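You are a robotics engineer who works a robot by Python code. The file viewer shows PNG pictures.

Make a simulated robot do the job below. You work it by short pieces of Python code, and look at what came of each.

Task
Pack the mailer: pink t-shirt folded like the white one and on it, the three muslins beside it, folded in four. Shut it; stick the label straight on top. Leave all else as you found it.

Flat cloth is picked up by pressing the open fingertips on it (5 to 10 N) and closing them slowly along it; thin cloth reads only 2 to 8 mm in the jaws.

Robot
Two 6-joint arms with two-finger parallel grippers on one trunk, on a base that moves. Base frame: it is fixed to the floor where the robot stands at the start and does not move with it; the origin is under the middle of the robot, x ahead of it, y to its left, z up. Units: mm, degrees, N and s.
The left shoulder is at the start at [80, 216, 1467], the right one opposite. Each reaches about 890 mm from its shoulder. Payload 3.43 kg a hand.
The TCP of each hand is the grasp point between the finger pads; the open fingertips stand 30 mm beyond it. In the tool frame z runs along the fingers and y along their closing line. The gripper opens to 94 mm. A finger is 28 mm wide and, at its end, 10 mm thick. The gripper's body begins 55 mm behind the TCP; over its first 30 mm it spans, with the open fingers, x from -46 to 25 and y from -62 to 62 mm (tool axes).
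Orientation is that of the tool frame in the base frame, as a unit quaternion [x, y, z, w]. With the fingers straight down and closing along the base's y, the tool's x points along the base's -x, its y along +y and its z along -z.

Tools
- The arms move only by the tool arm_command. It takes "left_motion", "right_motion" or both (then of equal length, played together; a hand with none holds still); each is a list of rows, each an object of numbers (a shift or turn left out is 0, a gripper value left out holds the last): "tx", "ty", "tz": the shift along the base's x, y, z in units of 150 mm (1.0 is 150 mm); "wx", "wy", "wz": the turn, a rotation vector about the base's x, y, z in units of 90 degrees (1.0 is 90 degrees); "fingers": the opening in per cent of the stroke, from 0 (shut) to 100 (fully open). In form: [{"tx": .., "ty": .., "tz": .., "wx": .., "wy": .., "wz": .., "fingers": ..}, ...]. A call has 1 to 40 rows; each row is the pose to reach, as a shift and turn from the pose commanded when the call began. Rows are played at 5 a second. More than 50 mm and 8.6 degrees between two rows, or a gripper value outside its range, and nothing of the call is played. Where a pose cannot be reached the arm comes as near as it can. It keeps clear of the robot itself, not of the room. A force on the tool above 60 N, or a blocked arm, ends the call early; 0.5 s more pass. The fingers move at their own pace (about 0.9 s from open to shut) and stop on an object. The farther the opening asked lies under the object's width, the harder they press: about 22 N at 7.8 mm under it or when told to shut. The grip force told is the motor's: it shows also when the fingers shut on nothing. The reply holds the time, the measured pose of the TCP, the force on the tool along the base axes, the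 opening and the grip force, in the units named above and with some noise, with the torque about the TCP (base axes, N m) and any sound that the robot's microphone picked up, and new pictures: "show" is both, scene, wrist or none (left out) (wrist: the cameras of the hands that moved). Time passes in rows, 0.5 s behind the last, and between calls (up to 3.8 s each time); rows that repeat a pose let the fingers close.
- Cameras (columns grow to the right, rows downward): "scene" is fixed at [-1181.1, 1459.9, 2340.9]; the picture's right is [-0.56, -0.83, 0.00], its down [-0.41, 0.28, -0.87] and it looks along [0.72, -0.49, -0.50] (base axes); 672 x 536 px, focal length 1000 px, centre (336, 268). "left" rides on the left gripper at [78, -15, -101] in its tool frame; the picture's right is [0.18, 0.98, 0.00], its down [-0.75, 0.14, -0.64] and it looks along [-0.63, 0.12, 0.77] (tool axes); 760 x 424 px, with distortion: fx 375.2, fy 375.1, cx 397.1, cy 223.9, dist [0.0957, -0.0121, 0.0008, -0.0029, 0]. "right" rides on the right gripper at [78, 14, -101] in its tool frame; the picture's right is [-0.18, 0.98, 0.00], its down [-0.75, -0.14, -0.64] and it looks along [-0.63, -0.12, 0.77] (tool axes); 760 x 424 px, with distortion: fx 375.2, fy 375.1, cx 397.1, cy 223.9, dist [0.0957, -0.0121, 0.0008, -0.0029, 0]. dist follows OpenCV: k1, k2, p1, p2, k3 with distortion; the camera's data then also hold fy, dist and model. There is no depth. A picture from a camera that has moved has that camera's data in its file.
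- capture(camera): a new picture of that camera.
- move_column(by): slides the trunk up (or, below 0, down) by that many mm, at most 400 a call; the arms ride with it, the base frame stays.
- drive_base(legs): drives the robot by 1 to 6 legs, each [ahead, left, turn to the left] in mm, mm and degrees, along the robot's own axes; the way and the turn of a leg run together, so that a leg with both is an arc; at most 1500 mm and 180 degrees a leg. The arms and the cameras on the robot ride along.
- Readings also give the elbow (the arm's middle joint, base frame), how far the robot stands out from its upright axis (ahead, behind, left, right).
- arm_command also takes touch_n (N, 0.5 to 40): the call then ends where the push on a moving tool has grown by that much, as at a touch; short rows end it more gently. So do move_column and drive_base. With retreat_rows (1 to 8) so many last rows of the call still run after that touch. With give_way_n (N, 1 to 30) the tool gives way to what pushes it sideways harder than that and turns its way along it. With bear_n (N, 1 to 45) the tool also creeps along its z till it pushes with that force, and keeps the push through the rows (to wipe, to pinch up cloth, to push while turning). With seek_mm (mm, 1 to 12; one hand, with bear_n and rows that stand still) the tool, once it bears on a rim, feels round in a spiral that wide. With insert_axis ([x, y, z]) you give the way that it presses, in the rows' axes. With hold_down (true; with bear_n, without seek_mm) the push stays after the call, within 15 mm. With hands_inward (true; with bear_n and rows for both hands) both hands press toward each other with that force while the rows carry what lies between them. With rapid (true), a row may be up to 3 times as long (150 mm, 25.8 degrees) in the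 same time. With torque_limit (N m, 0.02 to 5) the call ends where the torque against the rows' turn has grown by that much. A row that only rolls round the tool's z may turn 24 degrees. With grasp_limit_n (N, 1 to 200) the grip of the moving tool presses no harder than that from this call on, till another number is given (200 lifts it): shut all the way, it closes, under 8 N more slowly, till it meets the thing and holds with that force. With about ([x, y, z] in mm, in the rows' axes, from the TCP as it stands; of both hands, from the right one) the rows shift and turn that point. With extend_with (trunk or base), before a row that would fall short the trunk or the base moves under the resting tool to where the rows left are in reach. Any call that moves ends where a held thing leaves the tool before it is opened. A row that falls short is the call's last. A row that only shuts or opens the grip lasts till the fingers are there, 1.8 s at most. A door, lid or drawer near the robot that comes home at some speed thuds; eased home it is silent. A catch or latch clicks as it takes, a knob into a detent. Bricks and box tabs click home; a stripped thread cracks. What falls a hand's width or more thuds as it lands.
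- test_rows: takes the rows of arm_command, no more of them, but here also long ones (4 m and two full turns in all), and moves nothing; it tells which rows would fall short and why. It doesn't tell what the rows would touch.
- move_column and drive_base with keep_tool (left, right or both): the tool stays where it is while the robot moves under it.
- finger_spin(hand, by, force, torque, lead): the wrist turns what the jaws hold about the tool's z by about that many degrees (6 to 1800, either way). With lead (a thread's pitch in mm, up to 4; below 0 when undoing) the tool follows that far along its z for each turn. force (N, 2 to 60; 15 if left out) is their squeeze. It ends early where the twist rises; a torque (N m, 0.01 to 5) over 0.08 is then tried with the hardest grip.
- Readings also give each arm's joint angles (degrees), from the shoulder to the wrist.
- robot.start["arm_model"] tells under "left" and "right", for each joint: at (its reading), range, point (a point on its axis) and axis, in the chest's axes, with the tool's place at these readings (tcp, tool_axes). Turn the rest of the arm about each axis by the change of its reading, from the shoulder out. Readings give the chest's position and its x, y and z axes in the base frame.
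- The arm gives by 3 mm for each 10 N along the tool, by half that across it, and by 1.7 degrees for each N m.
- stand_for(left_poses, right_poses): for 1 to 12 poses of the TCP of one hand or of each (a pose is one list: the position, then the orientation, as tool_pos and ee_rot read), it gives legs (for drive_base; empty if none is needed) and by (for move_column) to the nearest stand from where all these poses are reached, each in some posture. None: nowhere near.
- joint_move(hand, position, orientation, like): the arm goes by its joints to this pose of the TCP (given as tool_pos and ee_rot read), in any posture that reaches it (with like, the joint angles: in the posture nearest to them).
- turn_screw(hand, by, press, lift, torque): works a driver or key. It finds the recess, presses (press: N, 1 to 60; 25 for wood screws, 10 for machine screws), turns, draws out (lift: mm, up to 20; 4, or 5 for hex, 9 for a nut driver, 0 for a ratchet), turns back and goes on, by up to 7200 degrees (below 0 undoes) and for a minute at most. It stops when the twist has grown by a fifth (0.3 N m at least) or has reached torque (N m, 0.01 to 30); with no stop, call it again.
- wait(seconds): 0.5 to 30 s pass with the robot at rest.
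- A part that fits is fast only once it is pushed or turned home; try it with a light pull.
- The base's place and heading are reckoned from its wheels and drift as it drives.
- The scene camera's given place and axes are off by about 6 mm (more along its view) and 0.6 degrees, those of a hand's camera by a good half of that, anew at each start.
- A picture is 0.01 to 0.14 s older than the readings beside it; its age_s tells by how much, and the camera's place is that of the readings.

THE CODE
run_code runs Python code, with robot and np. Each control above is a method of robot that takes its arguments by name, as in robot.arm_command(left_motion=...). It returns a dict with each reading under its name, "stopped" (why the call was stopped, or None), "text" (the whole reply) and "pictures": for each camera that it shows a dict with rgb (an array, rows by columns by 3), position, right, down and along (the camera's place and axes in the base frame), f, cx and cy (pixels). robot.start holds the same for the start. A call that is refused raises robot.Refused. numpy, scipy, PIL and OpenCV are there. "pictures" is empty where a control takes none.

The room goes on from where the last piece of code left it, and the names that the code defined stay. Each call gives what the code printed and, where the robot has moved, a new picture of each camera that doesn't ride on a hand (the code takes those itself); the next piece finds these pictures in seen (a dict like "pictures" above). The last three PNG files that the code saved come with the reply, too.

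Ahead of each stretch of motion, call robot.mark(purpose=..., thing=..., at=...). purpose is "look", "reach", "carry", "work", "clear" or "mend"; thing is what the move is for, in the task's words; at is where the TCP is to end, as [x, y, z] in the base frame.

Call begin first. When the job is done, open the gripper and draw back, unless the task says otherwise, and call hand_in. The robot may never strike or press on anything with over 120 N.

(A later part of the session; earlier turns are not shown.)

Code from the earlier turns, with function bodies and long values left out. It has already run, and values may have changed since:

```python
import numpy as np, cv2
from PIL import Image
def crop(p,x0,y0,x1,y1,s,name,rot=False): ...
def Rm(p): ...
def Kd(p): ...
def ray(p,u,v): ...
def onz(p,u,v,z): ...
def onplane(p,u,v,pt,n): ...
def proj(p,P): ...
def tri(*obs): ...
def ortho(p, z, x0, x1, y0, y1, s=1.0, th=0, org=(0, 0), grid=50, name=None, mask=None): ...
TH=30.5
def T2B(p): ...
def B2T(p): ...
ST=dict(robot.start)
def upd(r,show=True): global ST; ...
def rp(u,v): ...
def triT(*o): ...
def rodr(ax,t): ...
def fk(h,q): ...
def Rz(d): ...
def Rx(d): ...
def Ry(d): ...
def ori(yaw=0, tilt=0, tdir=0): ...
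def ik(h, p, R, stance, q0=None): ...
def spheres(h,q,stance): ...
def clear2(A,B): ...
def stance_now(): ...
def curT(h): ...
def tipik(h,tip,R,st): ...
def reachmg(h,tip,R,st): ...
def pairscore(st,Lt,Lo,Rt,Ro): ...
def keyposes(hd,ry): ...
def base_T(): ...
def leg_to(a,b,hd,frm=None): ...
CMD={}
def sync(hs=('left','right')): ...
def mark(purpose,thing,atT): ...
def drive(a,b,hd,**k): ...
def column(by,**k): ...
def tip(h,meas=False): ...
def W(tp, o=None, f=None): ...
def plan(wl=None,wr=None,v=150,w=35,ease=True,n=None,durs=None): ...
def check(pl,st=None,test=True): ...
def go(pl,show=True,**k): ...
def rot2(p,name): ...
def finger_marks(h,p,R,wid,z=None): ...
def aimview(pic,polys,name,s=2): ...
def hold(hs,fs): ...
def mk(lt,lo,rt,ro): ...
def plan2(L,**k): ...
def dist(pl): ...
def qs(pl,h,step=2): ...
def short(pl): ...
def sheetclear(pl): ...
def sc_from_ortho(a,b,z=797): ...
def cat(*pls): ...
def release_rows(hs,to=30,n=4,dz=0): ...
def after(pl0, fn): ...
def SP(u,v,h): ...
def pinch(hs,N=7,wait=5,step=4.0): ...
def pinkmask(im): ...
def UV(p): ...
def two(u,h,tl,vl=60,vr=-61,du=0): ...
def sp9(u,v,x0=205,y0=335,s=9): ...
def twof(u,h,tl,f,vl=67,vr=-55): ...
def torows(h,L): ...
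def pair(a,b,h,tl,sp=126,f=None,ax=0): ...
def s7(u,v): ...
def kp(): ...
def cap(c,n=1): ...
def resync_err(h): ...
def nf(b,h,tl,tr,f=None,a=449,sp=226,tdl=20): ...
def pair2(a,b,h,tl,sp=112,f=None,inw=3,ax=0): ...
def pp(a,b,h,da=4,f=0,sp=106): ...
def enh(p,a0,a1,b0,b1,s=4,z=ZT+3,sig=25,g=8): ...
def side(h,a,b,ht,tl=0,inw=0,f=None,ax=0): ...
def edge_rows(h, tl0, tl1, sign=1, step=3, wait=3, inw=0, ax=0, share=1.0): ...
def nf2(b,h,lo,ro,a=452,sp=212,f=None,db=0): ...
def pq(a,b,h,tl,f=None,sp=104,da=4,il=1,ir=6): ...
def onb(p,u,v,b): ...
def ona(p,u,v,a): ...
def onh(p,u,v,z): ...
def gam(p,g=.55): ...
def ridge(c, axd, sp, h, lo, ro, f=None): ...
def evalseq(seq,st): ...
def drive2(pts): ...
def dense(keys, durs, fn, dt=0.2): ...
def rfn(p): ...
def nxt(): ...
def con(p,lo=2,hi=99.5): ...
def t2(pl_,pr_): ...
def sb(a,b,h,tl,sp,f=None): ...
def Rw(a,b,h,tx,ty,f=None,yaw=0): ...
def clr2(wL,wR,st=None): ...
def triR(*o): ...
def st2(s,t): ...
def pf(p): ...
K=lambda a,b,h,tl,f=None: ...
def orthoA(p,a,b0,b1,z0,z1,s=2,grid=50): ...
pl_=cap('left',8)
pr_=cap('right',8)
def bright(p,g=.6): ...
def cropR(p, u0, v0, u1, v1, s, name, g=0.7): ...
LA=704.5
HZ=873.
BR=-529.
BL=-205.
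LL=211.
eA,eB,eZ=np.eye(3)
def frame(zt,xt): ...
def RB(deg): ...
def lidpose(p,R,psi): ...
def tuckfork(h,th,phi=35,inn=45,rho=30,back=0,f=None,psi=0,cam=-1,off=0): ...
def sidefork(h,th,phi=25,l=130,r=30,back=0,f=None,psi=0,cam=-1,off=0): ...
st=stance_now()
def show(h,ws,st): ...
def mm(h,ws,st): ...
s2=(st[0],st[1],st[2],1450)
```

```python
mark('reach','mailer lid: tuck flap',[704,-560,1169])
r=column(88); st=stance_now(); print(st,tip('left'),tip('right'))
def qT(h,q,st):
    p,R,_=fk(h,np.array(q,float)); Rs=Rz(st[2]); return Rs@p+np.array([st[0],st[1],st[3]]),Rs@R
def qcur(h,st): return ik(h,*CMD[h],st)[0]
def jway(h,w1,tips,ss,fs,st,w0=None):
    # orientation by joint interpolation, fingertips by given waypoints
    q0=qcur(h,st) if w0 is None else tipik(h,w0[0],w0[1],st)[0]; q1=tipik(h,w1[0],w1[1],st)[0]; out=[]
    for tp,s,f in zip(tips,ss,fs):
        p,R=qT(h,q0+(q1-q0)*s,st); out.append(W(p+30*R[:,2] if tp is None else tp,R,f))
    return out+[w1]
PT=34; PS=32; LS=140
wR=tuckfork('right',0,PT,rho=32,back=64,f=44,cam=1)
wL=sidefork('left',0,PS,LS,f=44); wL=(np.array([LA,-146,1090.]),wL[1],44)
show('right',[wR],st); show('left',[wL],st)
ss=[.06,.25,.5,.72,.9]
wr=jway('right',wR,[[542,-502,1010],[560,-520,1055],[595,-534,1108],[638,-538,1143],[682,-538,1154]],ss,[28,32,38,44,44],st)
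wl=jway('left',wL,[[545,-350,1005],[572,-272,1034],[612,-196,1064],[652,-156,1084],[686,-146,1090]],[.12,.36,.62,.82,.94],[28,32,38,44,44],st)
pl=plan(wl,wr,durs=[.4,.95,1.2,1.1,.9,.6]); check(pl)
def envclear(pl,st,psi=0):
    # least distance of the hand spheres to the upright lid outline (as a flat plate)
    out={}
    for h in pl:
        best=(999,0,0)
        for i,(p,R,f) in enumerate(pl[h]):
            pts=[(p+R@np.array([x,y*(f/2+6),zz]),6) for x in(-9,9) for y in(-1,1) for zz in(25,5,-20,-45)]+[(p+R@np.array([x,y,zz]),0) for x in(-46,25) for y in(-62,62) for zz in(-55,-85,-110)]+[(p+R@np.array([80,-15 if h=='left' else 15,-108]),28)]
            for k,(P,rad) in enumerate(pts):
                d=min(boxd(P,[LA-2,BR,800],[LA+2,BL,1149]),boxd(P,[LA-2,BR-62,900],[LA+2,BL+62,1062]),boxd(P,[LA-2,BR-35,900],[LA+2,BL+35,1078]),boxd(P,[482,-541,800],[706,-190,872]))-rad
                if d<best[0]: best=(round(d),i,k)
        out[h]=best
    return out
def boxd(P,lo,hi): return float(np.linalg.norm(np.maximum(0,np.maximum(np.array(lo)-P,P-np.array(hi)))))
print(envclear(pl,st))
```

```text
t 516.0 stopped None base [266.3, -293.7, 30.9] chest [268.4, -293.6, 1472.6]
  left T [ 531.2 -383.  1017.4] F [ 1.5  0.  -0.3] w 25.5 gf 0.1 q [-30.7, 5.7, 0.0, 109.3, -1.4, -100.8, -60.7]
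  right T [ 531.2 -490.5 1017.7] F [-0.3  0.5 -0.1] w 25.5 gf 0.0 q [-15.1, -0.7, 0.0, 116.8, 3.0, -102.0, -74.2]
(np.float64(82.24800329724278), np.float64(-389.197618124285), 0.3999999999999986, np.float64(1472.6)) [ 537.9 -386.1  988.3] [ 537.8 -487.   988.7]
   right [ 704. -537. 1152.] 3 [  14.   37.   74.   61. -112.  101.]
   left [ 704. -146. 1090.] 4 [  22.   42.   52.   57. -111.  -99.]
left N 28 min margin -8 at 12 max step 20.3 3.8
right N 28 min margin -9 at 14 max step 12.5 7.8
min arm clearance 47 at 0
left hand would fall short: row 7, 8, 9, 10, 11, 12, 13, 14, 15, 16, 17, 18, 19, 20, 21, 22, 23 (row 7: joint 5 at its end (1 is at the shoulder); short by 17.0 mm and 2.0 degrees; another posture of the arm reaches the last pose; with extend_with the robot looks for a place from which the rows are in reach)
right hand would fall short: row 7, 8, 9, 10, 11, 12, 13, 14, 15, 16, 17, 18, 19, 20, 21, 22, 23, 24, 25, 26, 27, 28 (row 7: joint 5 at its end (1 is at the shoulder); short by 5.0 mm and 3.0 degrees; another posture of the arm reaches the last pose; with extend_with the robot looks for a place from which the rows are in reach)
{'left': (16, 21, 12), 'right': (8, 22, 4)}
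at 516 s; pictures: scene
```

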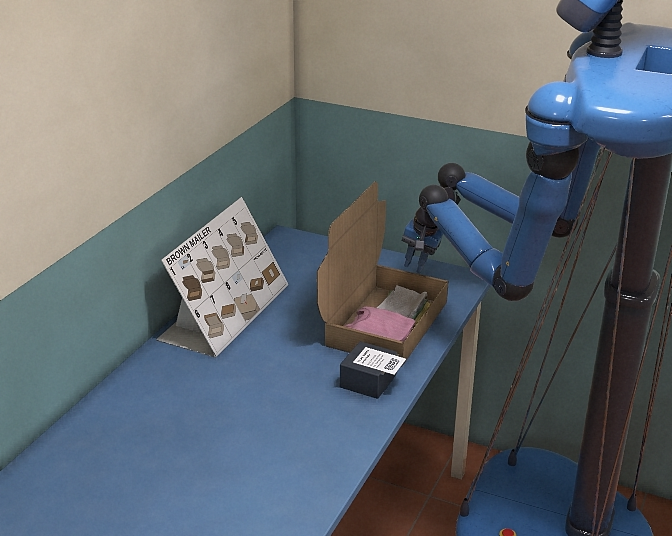

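```python
from scipy.optimize import least_squares
def wsolve(h,tp,q456,st,q0=None):
    q0=qcur(h,st)[:3] if q0 is None else q0
    def res(x):
        p,R=qT(h,np.r_[x,q456],st); return p+30*R[:,2]-np.array(tp,float)
    x=least_squares(res,q0).x; return qT(h,np.r_[x,q456],st)[1]
def jway(h,w1,tips,ss,fs,st,w0=None,d5=None):
    q0=qcur(h,st) if w0 is None else tipik(h,w0[0],w0[1],st)[0]; q1=tipik(h,w1[0],w1[1],st)[0]; out=[]
    for i,(tp,s,f) in enumerate(zip(tips,ss,fs)):
        q=q0+(q1-q0)*s
        if d5 is not None: q[4]+=d5[i]
        out.append(W(tp,wsolve(h,tp,q[3:],st,q[:3]),f))
    return out+[w1]
wR=tuckfork('right',0,PT,rho=32,back=68,f=44,cam=1)
wr=jway('right',wR,[[543,-502,1008],[564,-524,1055],[598,-540,1108],[640,-546,1143],[682,-545,1155]],ss,[28,32,38,44,44],st,d5=[0,1,2,2,1])
wl=jway('left',wL,[[545,-350,1003],[574,-272,1030],[614,-196,1062],[652,-156,1084],[686,-146,1090]],[.12,.36,.62,.82,.94],[28,32,38,44,44],st,d5=[0,1,2,2,1])
pl=plan(wl,wr,durs=[.4,.95,1.2,1.1,.9,.6]); check(pl); print(envclear(pl,st))
for w in wr: print(np.round(w[0]),np.round(w[1][:,2],2),np.round(w[1][:,0],2))
```

```text
left N 28 min margin 4 at 25 max step 19.8 4.1
right N 28 min margin 2 at 27 max step 11.7 8.4
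min arm clearance 45 at 0
every row is in reach
{'left': (24, 21, 12), 'right': (20, 22, 4)}
[ 543. -502. 1008.] [ 0.3  0.2 -0.9] [-0.2 -1.  -0.2]
[ 564. -524. 1055.] [ 0.3  0.3 -0.9] [-0.7 -0.6 -0.5]
[ 598. -540. 1108.] [ 0.4  0.5 -0.8] [-0.9  0.2 -0.3]
[ 640. -546. 1143.] [ 0.3  0.6 -0.7] [-0.8  0.6  0.1]
[ 682. -545. 1155.] [ 0.2  0.8 -0.6] [-0.4  0.7  0.7]
[ 704. -540. 1154.] [ 0.   0.8 -0.6] [0.  0.6 0.8]
at 516 s; pictures: scene
```

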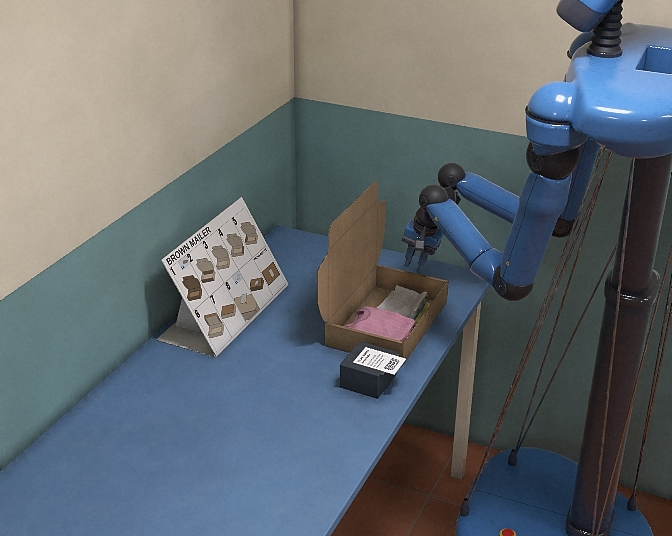

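```python
mark('reach','mailer lid: tuck flap and left side flap',[704,-565,1171])
r=go(pl)
pl_=cap('left',4); pr_=cap('right',4); ps=cap('scene',4)
rot2(pl_,'/tmp/l.png'); crop(pr_,0,0,760,424,2,'/tmp/r.png'); crop(ps,260,110,520,400,3.6,'/tmp/s.png')
```

```text
t 522.0 stopped None base [266.3, -293.7, 30.9] chest [269.0, -293.3, 1472.7]
  left T [ 704.7 -120.4 1106.9] F [-1.2 -0.5  1. ] w 43.8 gf 0.1 q [22.1, 42.0, 0.0, 52.3, 57.5, -111.5, -98.6]
  right T [ 705.  -565.  1170.7] F [ 0.6 -1.  -2.7] w 42.7 gf 0.1 q [14.2, 36.9, 0.0, 74.3, 61.0, -112.8, 101.2]
  >> ["left joints allow a turn about the tool's z of: [70.0, -270.0]", "right joints allow a turn about the tool's z of: [70.0, -270.0]"]
at 522 s; pictures: scene, l.png, r.png, s.png
```

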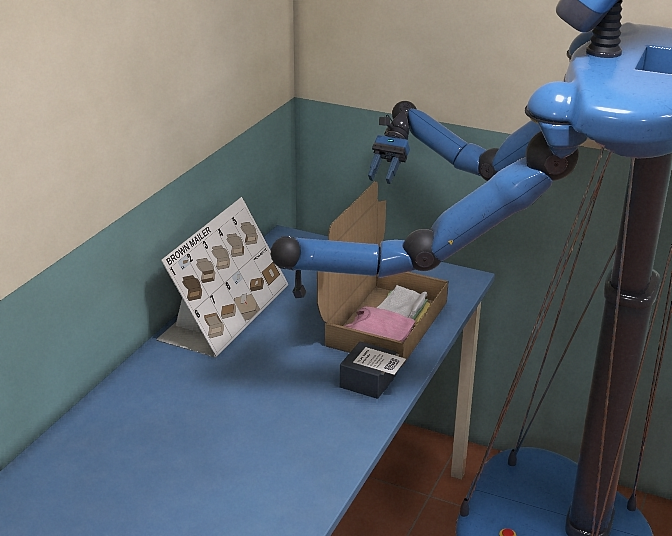

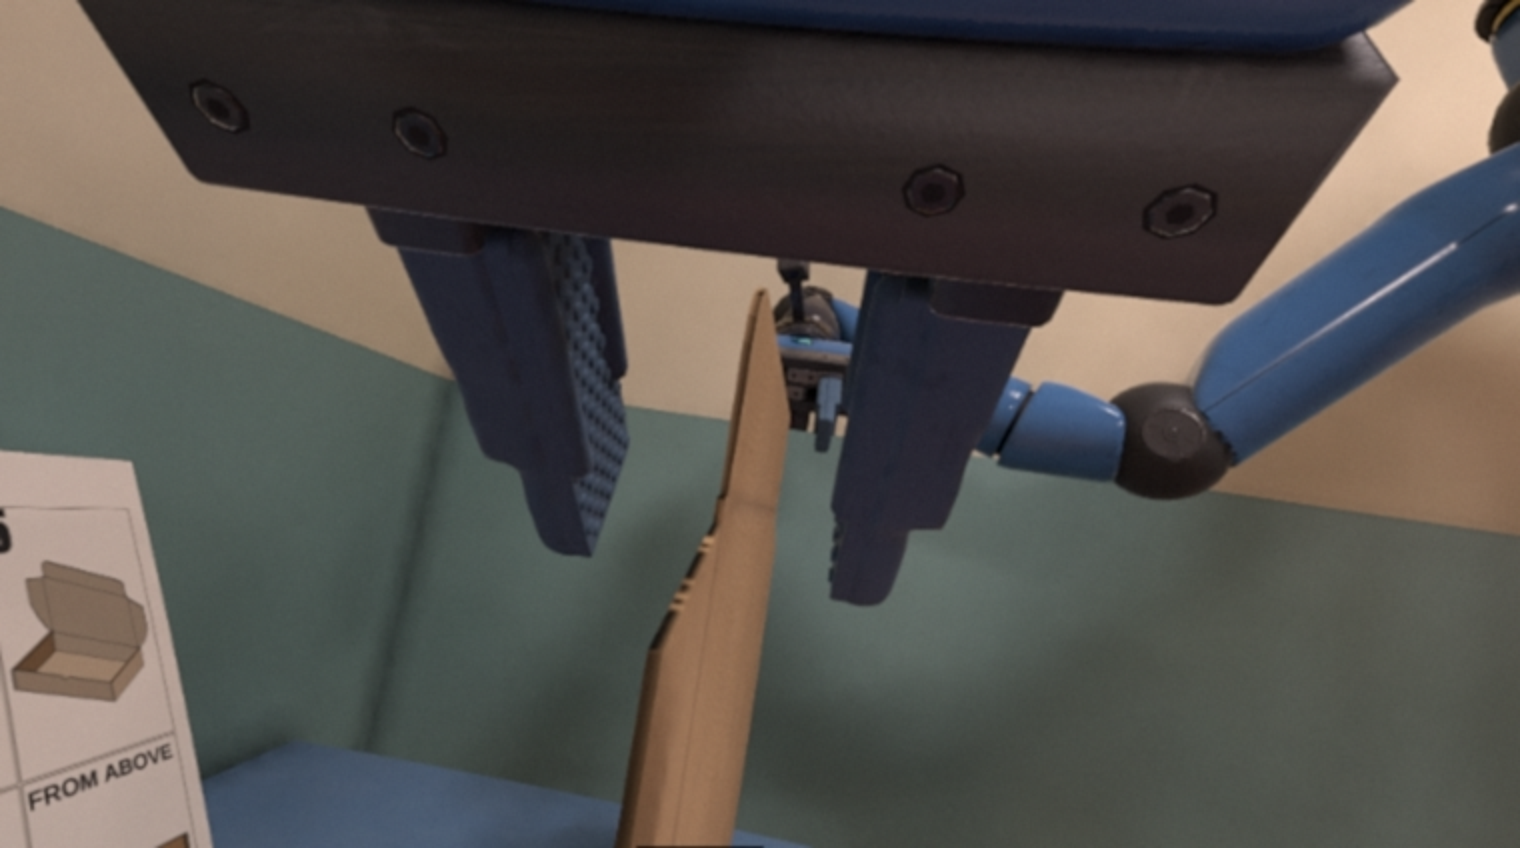

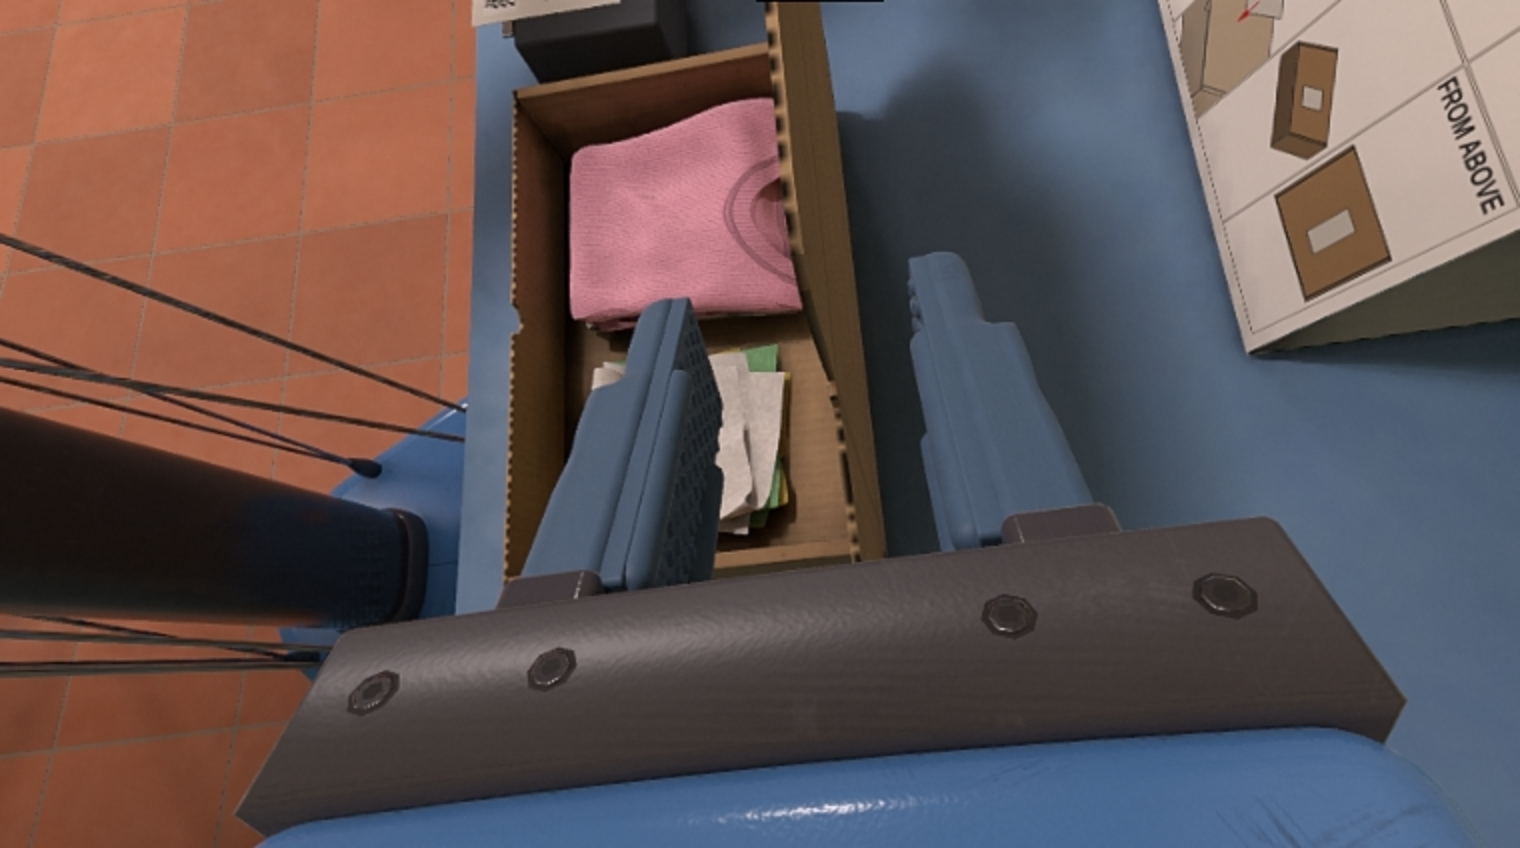

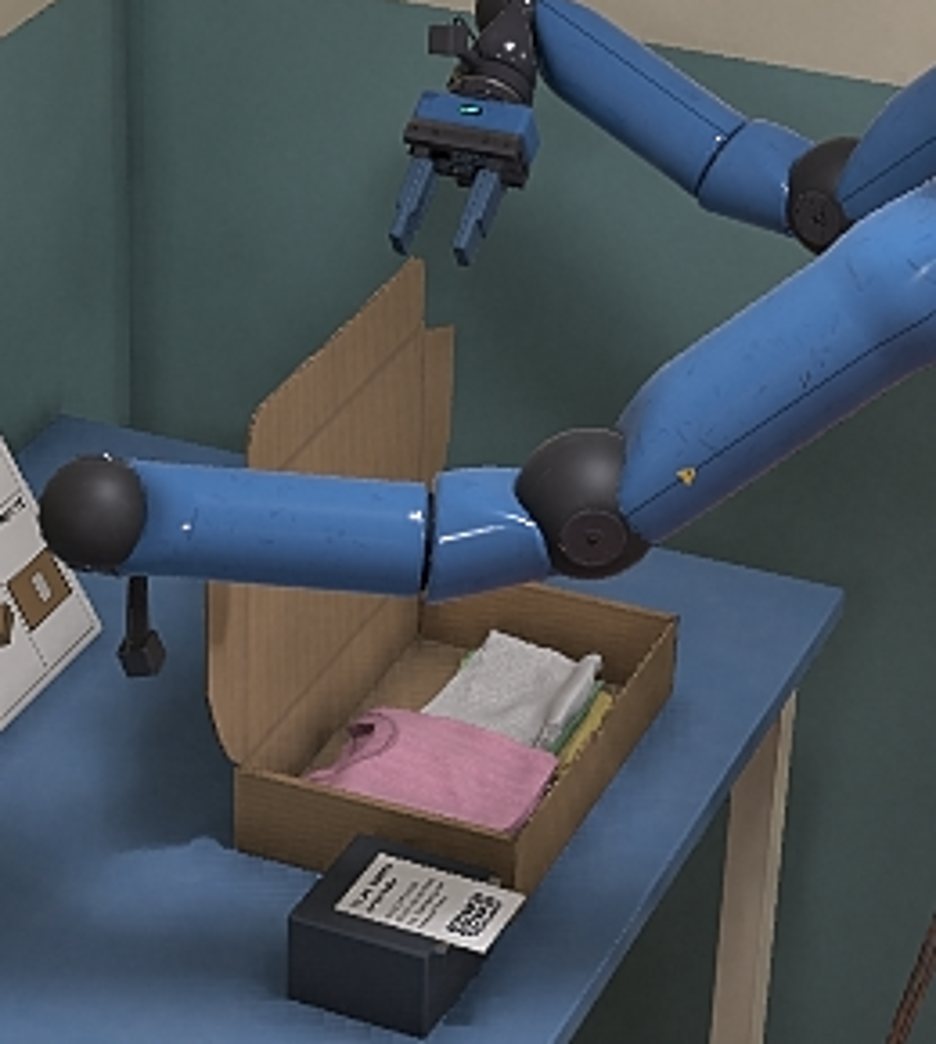

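```python
un=lambda u,v:(1519-u,847-v)
print('L: tuck crease',onb(pl_,724,497,BL),'flap root top',onb(pl_,718,520,BL),'flap outer top',onb(pl_,653,648,BL+62),'tuck top',onb(pl_,762,290,BL-22))
print('L: side crease',onb(pl_,712,600,BL),onb(pl_,675,845,BL),' flap edge low',onb(pl_,622,845,BL+62))
print('L: right crease',onb(pl_,779,510,BR),onb(pl_,788,432,BR+20))
print('R: tuck top',[onh(pr_,*un(u,v),1149).round(1) for u,v in[(772,20),(781,150),(795,245)]],' crease end',onh(pr_,*un(834,385),1084),'flap',onh(pr_,*un(855,555),1068))
for n,(u,v) in dict(frontleft_out=(515,92),frontleft_in=(519,101),leftwall_in=(768,54),leftwall_out=(768,43),front_mid=(514,300),front_r=(507,570),rightwall_in=(780,548),rightwall_out=(780,566)).items(): print(n,onh(pr_,*un(u,v),871).round(1))
Image.fromarray(np.hstack([ortho(bright(pr_),871,440,740,-560,-40,2.5,th=TH),])).save('/tmp/o.png')
Image.fromarray(ortho(bright(pr_),850,440,740,-560,-40,2.5,th=TH)).save('/tmp/r.png')
```

```text
L: tuck crease [ 710.7 -205.  1094.3] flap root top [ 711.4 -205.  1087.7] flap outer top [ 713.6 -143.  1063.5] tuck top [ 711.2 -227.  1161.4]
L: side crease [ 709.6 -205.  1066.2] [ 709.5 -205.  1005.2]  flap edge low [ 713.3 -143.  1029.2]
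L: right crease [ 703.6 -529.  1092.8] [ 704.6 -509.  1146.2]
R: tuck top [array([ 704.4, -455. , 1149. ]), array([ 703.1, -490. , 1149. ]), array([ 703.8, -514.3, 1149. ])]  crease end [ 704.5 -523.  1084. ] flap [ 703.5 -571.8 1068. ]
frontleft_out [ 491.5 -187.2  871. ]
frontleft_in [ 494.2 -195.3  871. ]
leftwall_in [ 673.4 -196.5  871. ]
leftwall_out [ 674.3 -187.8  871. ]
front_mid [ 488.4 -349.1  871. ]
front_r [ 485.  -526.7  871. ]
rightwall_in [ 648.9 -534.8  871. ]
rightwall_out [ 648. -545.  871.]
at 522 s; pictures: o.png, r.png
```

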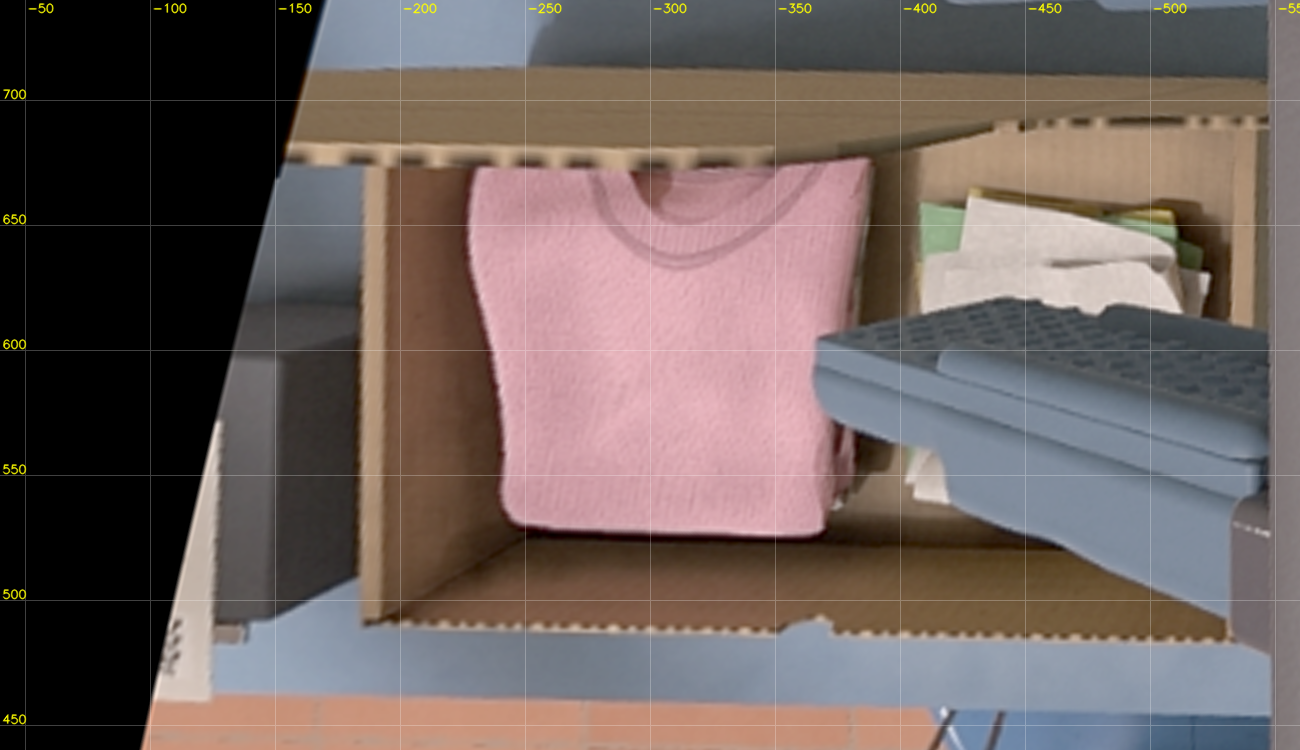

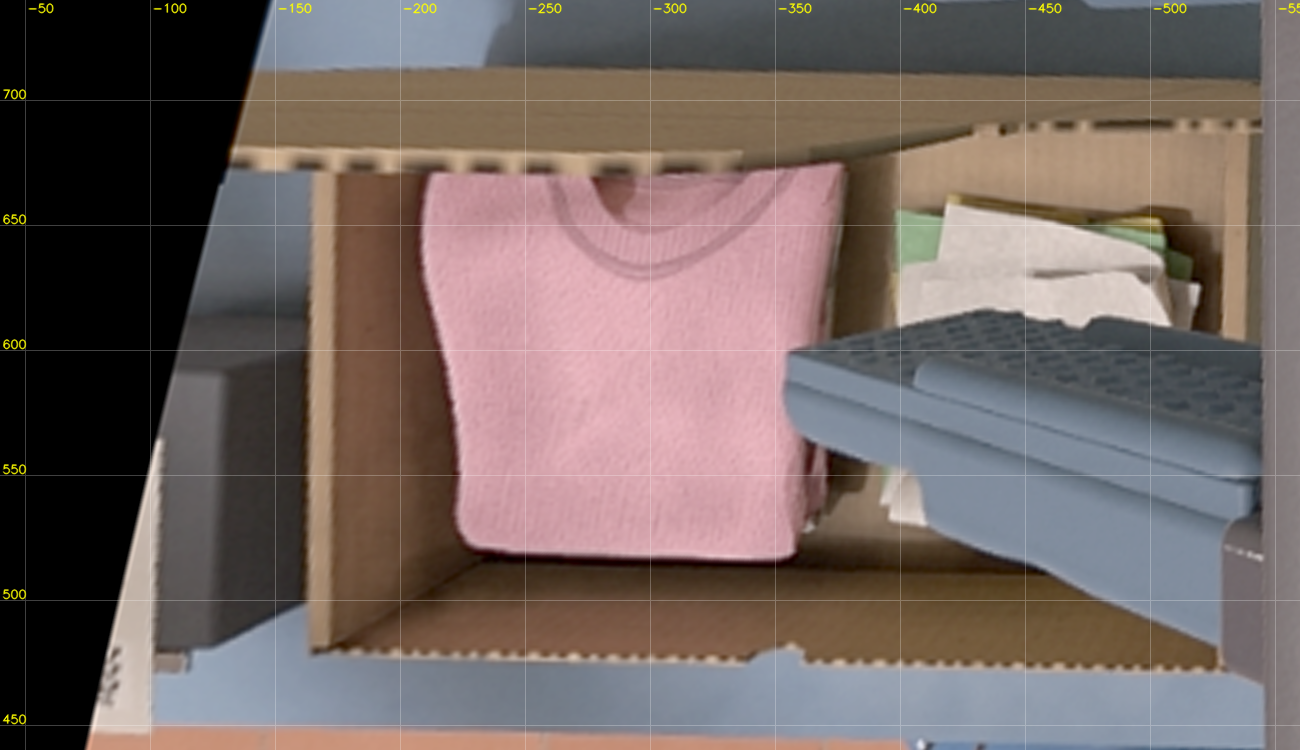

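```python
LA=707.3; HZ=873.5; LL=219.5; BL=-201.; BR=-530.; BD=-1.1; BC=np.array([707.3,-365.5,0])
def lidpose(p,R,psi):
    H=np.array([LA,0,HZ]); p,R=H+RB(psi)@(p-H),RB(psi)@R
    return BC+Rz(BD)@(p-BC),Rz(BD)@R
LS=148
wr=[tuckfork('right',0,PT,rho=32,back=25,f=44,cam=1),tuckfork('right',0,PT,rho=32,f=30,cam=1),tuckfork('right',0,PT,rho=32,f=8,cam=1)]
w=sidefork('left',0,PS,LS,f=30)
wl=[(w[0]+np.array([0,11,30.]),w[1],44),w,sidefork('left',0,PS,LS,f=8)]
pl1=plan(wl,wr,durs=[.5,.45,.5]); check(pl1)
pl2=after(pl1,lambda:plan(None,[tuckfork('right',t,PT,rho=32,f=8,cam=1) for t in np.linspace(0,106,15)[1:]],w=32))
after(pl1,lambda:check(pl2,test=False))
mark('reach','mailer lid: tuck flap and left side flap',[705,-510,1142])
r=go(pl1)
pl_=cap('left',4); pr_=cap('right',4)
rot2(pl_,'/tmp/l.png'); crop(pr_,0,0,760,424,2,'/tmp/r.png'); print(short(pl2))
```

```text
left N 9 min margin 5 at 0 max step 15.9 0.4
right N 9 min margin 3 at 0 max step 13.9 0.4
min arm clearance 311 at 5
every row is in reach
right N 19 min margin 10 at 0 max step 5.1 6.0
min arm clearance 302 at 17
t 525.1 stopped None base [266.3, -293.7, 30.9] chest [268.6, -293.3, 1472.7]
  left T [ 711.2 -146.  1038. ] F [-0.3  0.2  1.6] w 7.7 gf 0.4 q [19.4, 45.7, 0.0, 32.9, 53.8, -101.1, -111.3]
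  right T [ 704.1 -509.7 1142.3] F [-0.1 -0.8 -3.8] w 7.7 gf 0.4 q [8.6, 33.2, 0.0, 75.7, 59.0, -106.0, 102.3]
  >> ["left joints allow a turn about the tool's z of: [60.0, -280.0]", "right joints allow a turn about the tool's z of: [70.0, -270.0]"]
every row is in reach
at 525 s; pictures: scene, l.png, r.png
```

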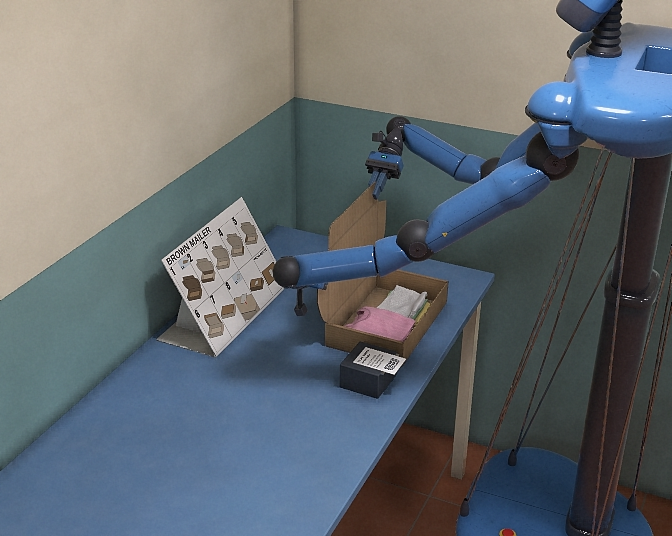

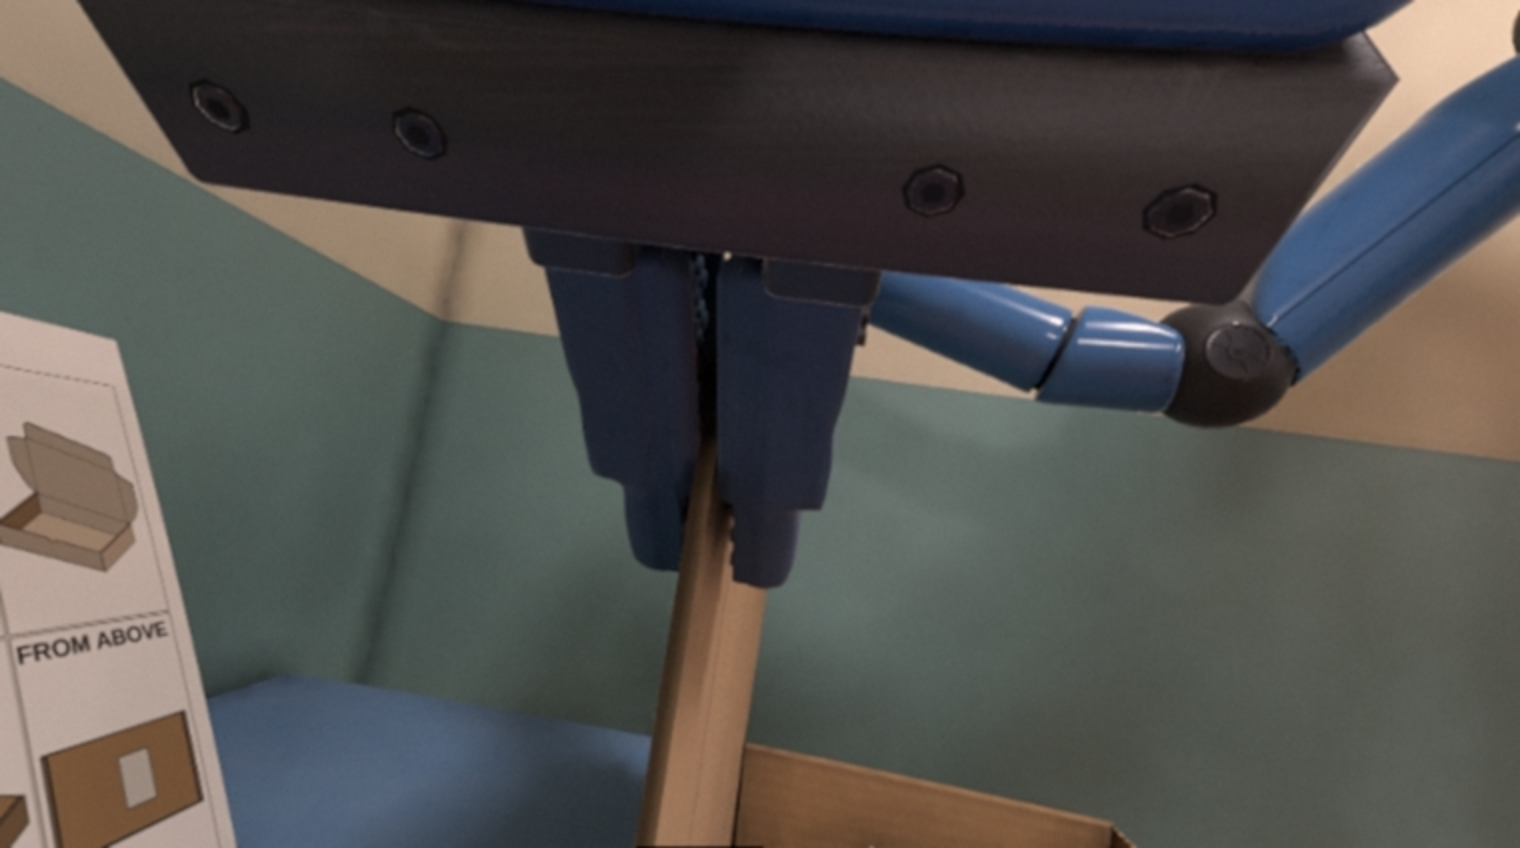

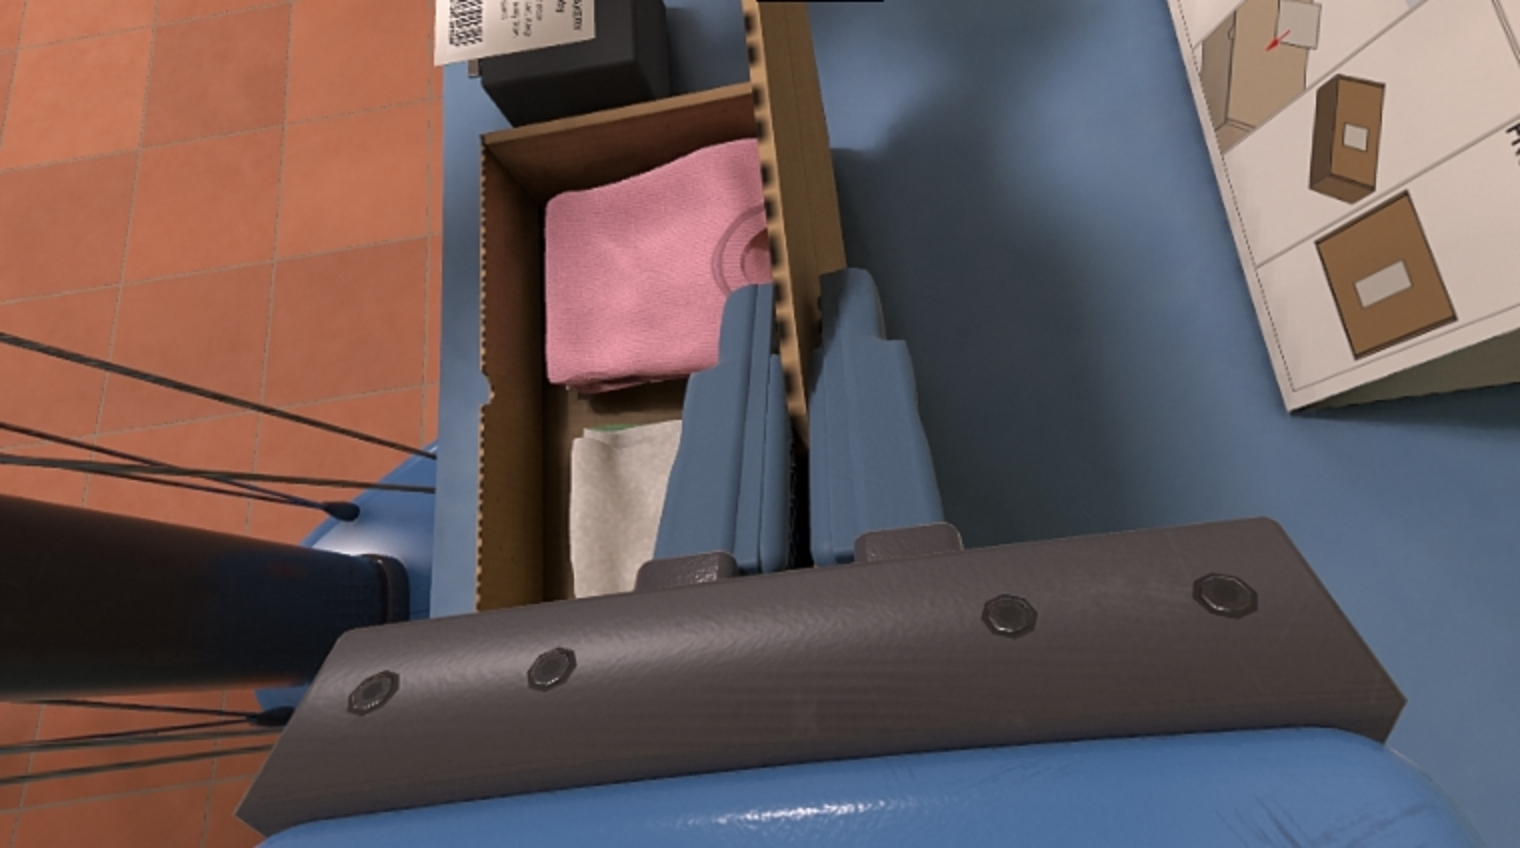

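```python
w=pl2['right'][-1][0]
mark('work','mailer lid: fold the tuck flap',w)
r=go(pl2); print(ST['right_moment'] if 'right_moment' in ST else [k for k in ST])
pl_=cap('left',4); pr_=cap('right',4); ps=cap('scene',4)
rot2(pl_,'/tmp/l.png'); crop(pr_,0,0,760,424,2,'/tmp/r.png'); crop(ps,260,110,520,400,3.6,'/tmp/s.png')
```

```text
t 529.2 stopped None base [266.3, -293.7, 30.9] chest [267.9, -293.9, 1472.7]
  left T [ 710.7 -145.2 1038.6] F [-0.3  0.2  0.5] w 8.0 gf 1.2 q [19.4, 45.8, 0.0, 32.8, 53.8, -101.1, -111.4]
  right T [ 656.3 -509.7 1082.9] F [-0.3 -0.2  2.2] w 8.4 gf 3.0 q [11.5, 5.6, 0.0, 79.5, 101.4, -67.9, -22.1]
  >> ["right joints allow a turn about the tool's z of: [190.0, -150.0]"]
[0.09, -0.3, 0.38]
at 529 s; pictures: scene, l.png, r.png, s.png
```

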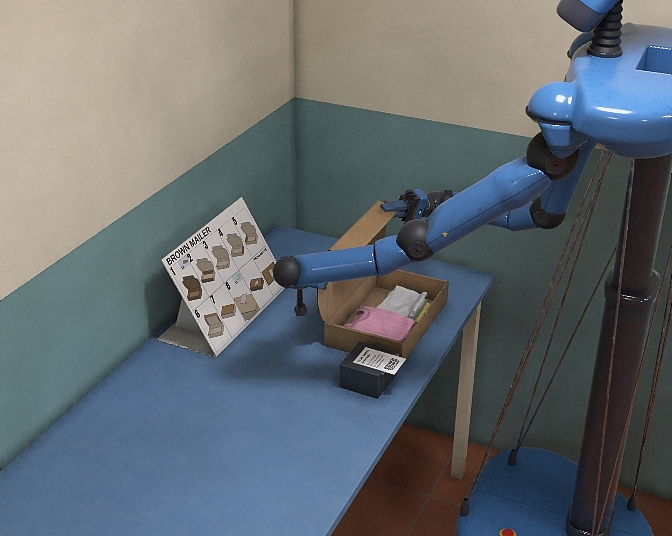

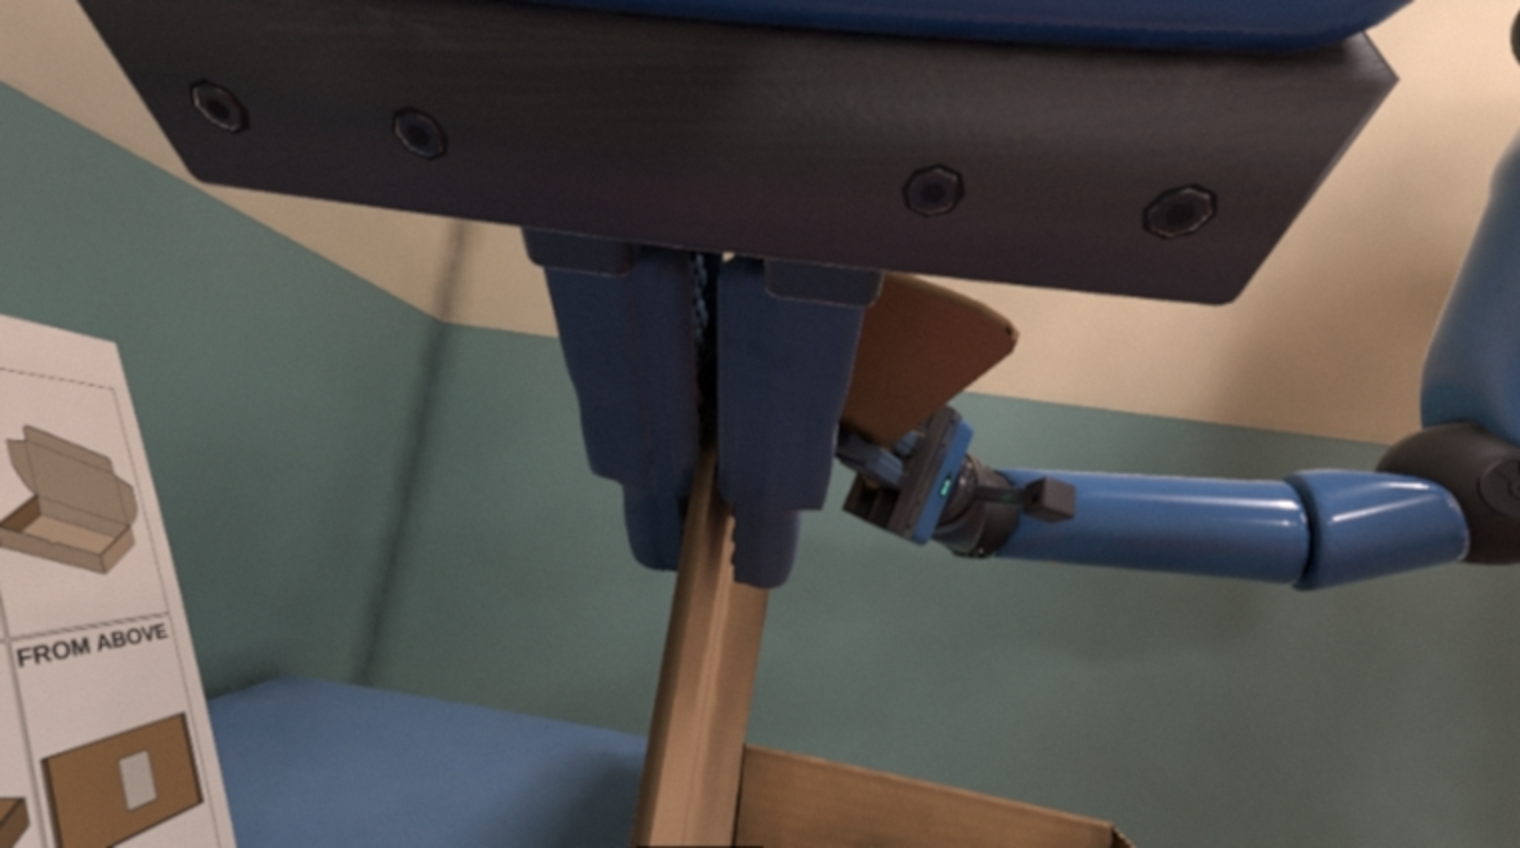

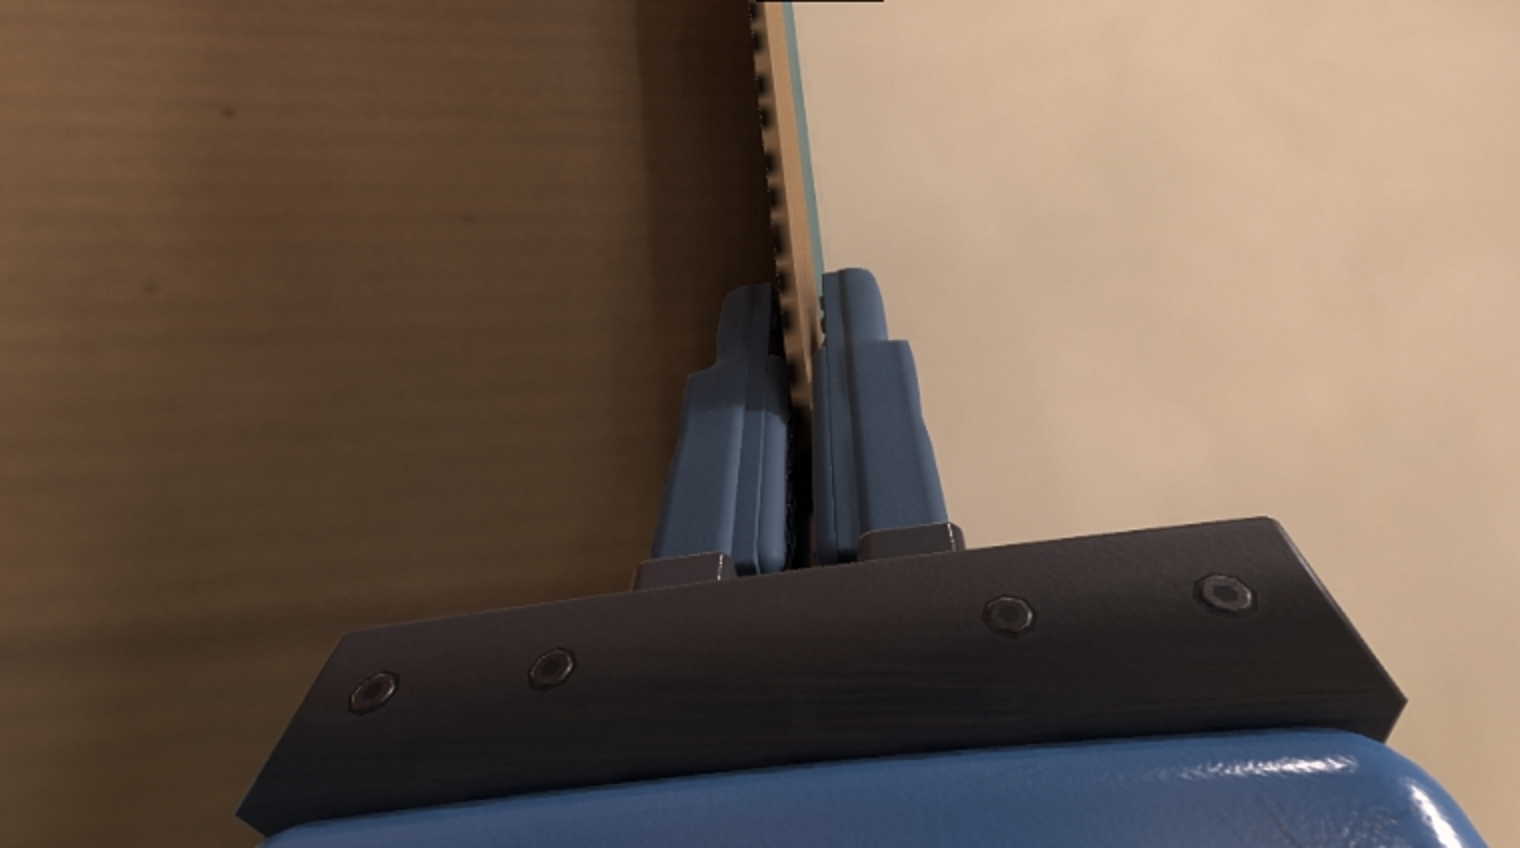

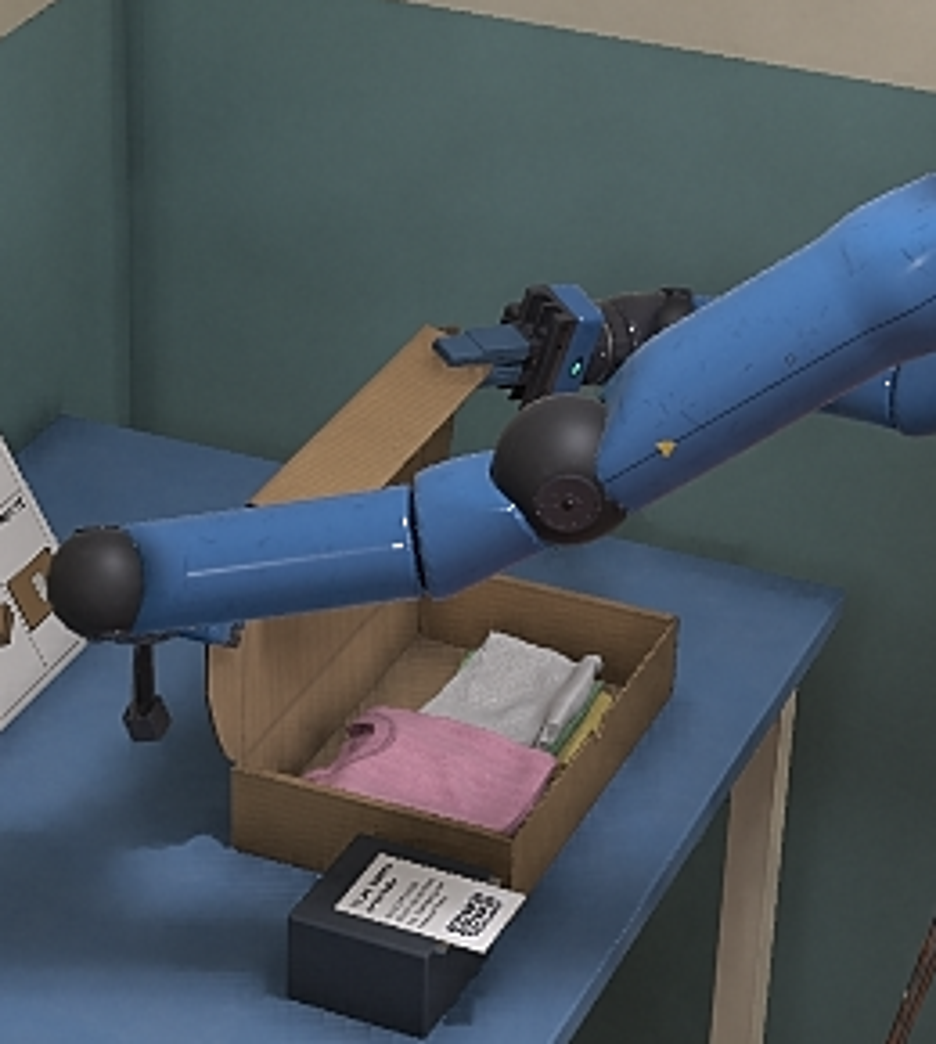

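```python
mark('clear','mailer lid: tuck flap',[650,-518,1081])
pl=plan(None,[tuckfork('right',103,PT,rho=32,back=3,f=30,cam=1),tuckfork('right',98,PT,rho=32,back=10,f=60,cam=1)],durs=[.4,.5])
r=go(pl)
pl_=cap('left',4); pr_=cap('right',4); ps=cap('scene',4)
rot2(pl_,'/tmp/l.png'); crop(pr_,0,0,760,424,2,'/tmp/r.png'); crop(ps,260,110,520,400,3.6,'/tmp/s.png')
```

```text
t 531.3 stopped None base [266.3, -293.7, 30.9] chest [268.2, -293.6, 1472.7]
  left T [ 710.8 -145.1 1038.5] F [-1.3  0.2  1.1] w 8.0 gf 1.9 q [19.4, 45.8, 0.0, 32.8, 53.8, -101.1, -111.4]
  right T [ 649.9 -518.1 1086.9] F [ 2.4 -0.3  0.9] w 59.8 gf 1.0 q [13.0, 3.7, 0.0, 85.3, 95.3, -67.7, -9.5]
  >> ["right joints allow a turn about the tool's z of: [180.0, -160.0]"]
at 531 s; pictures: scene, l.png, r.png, s.png
```

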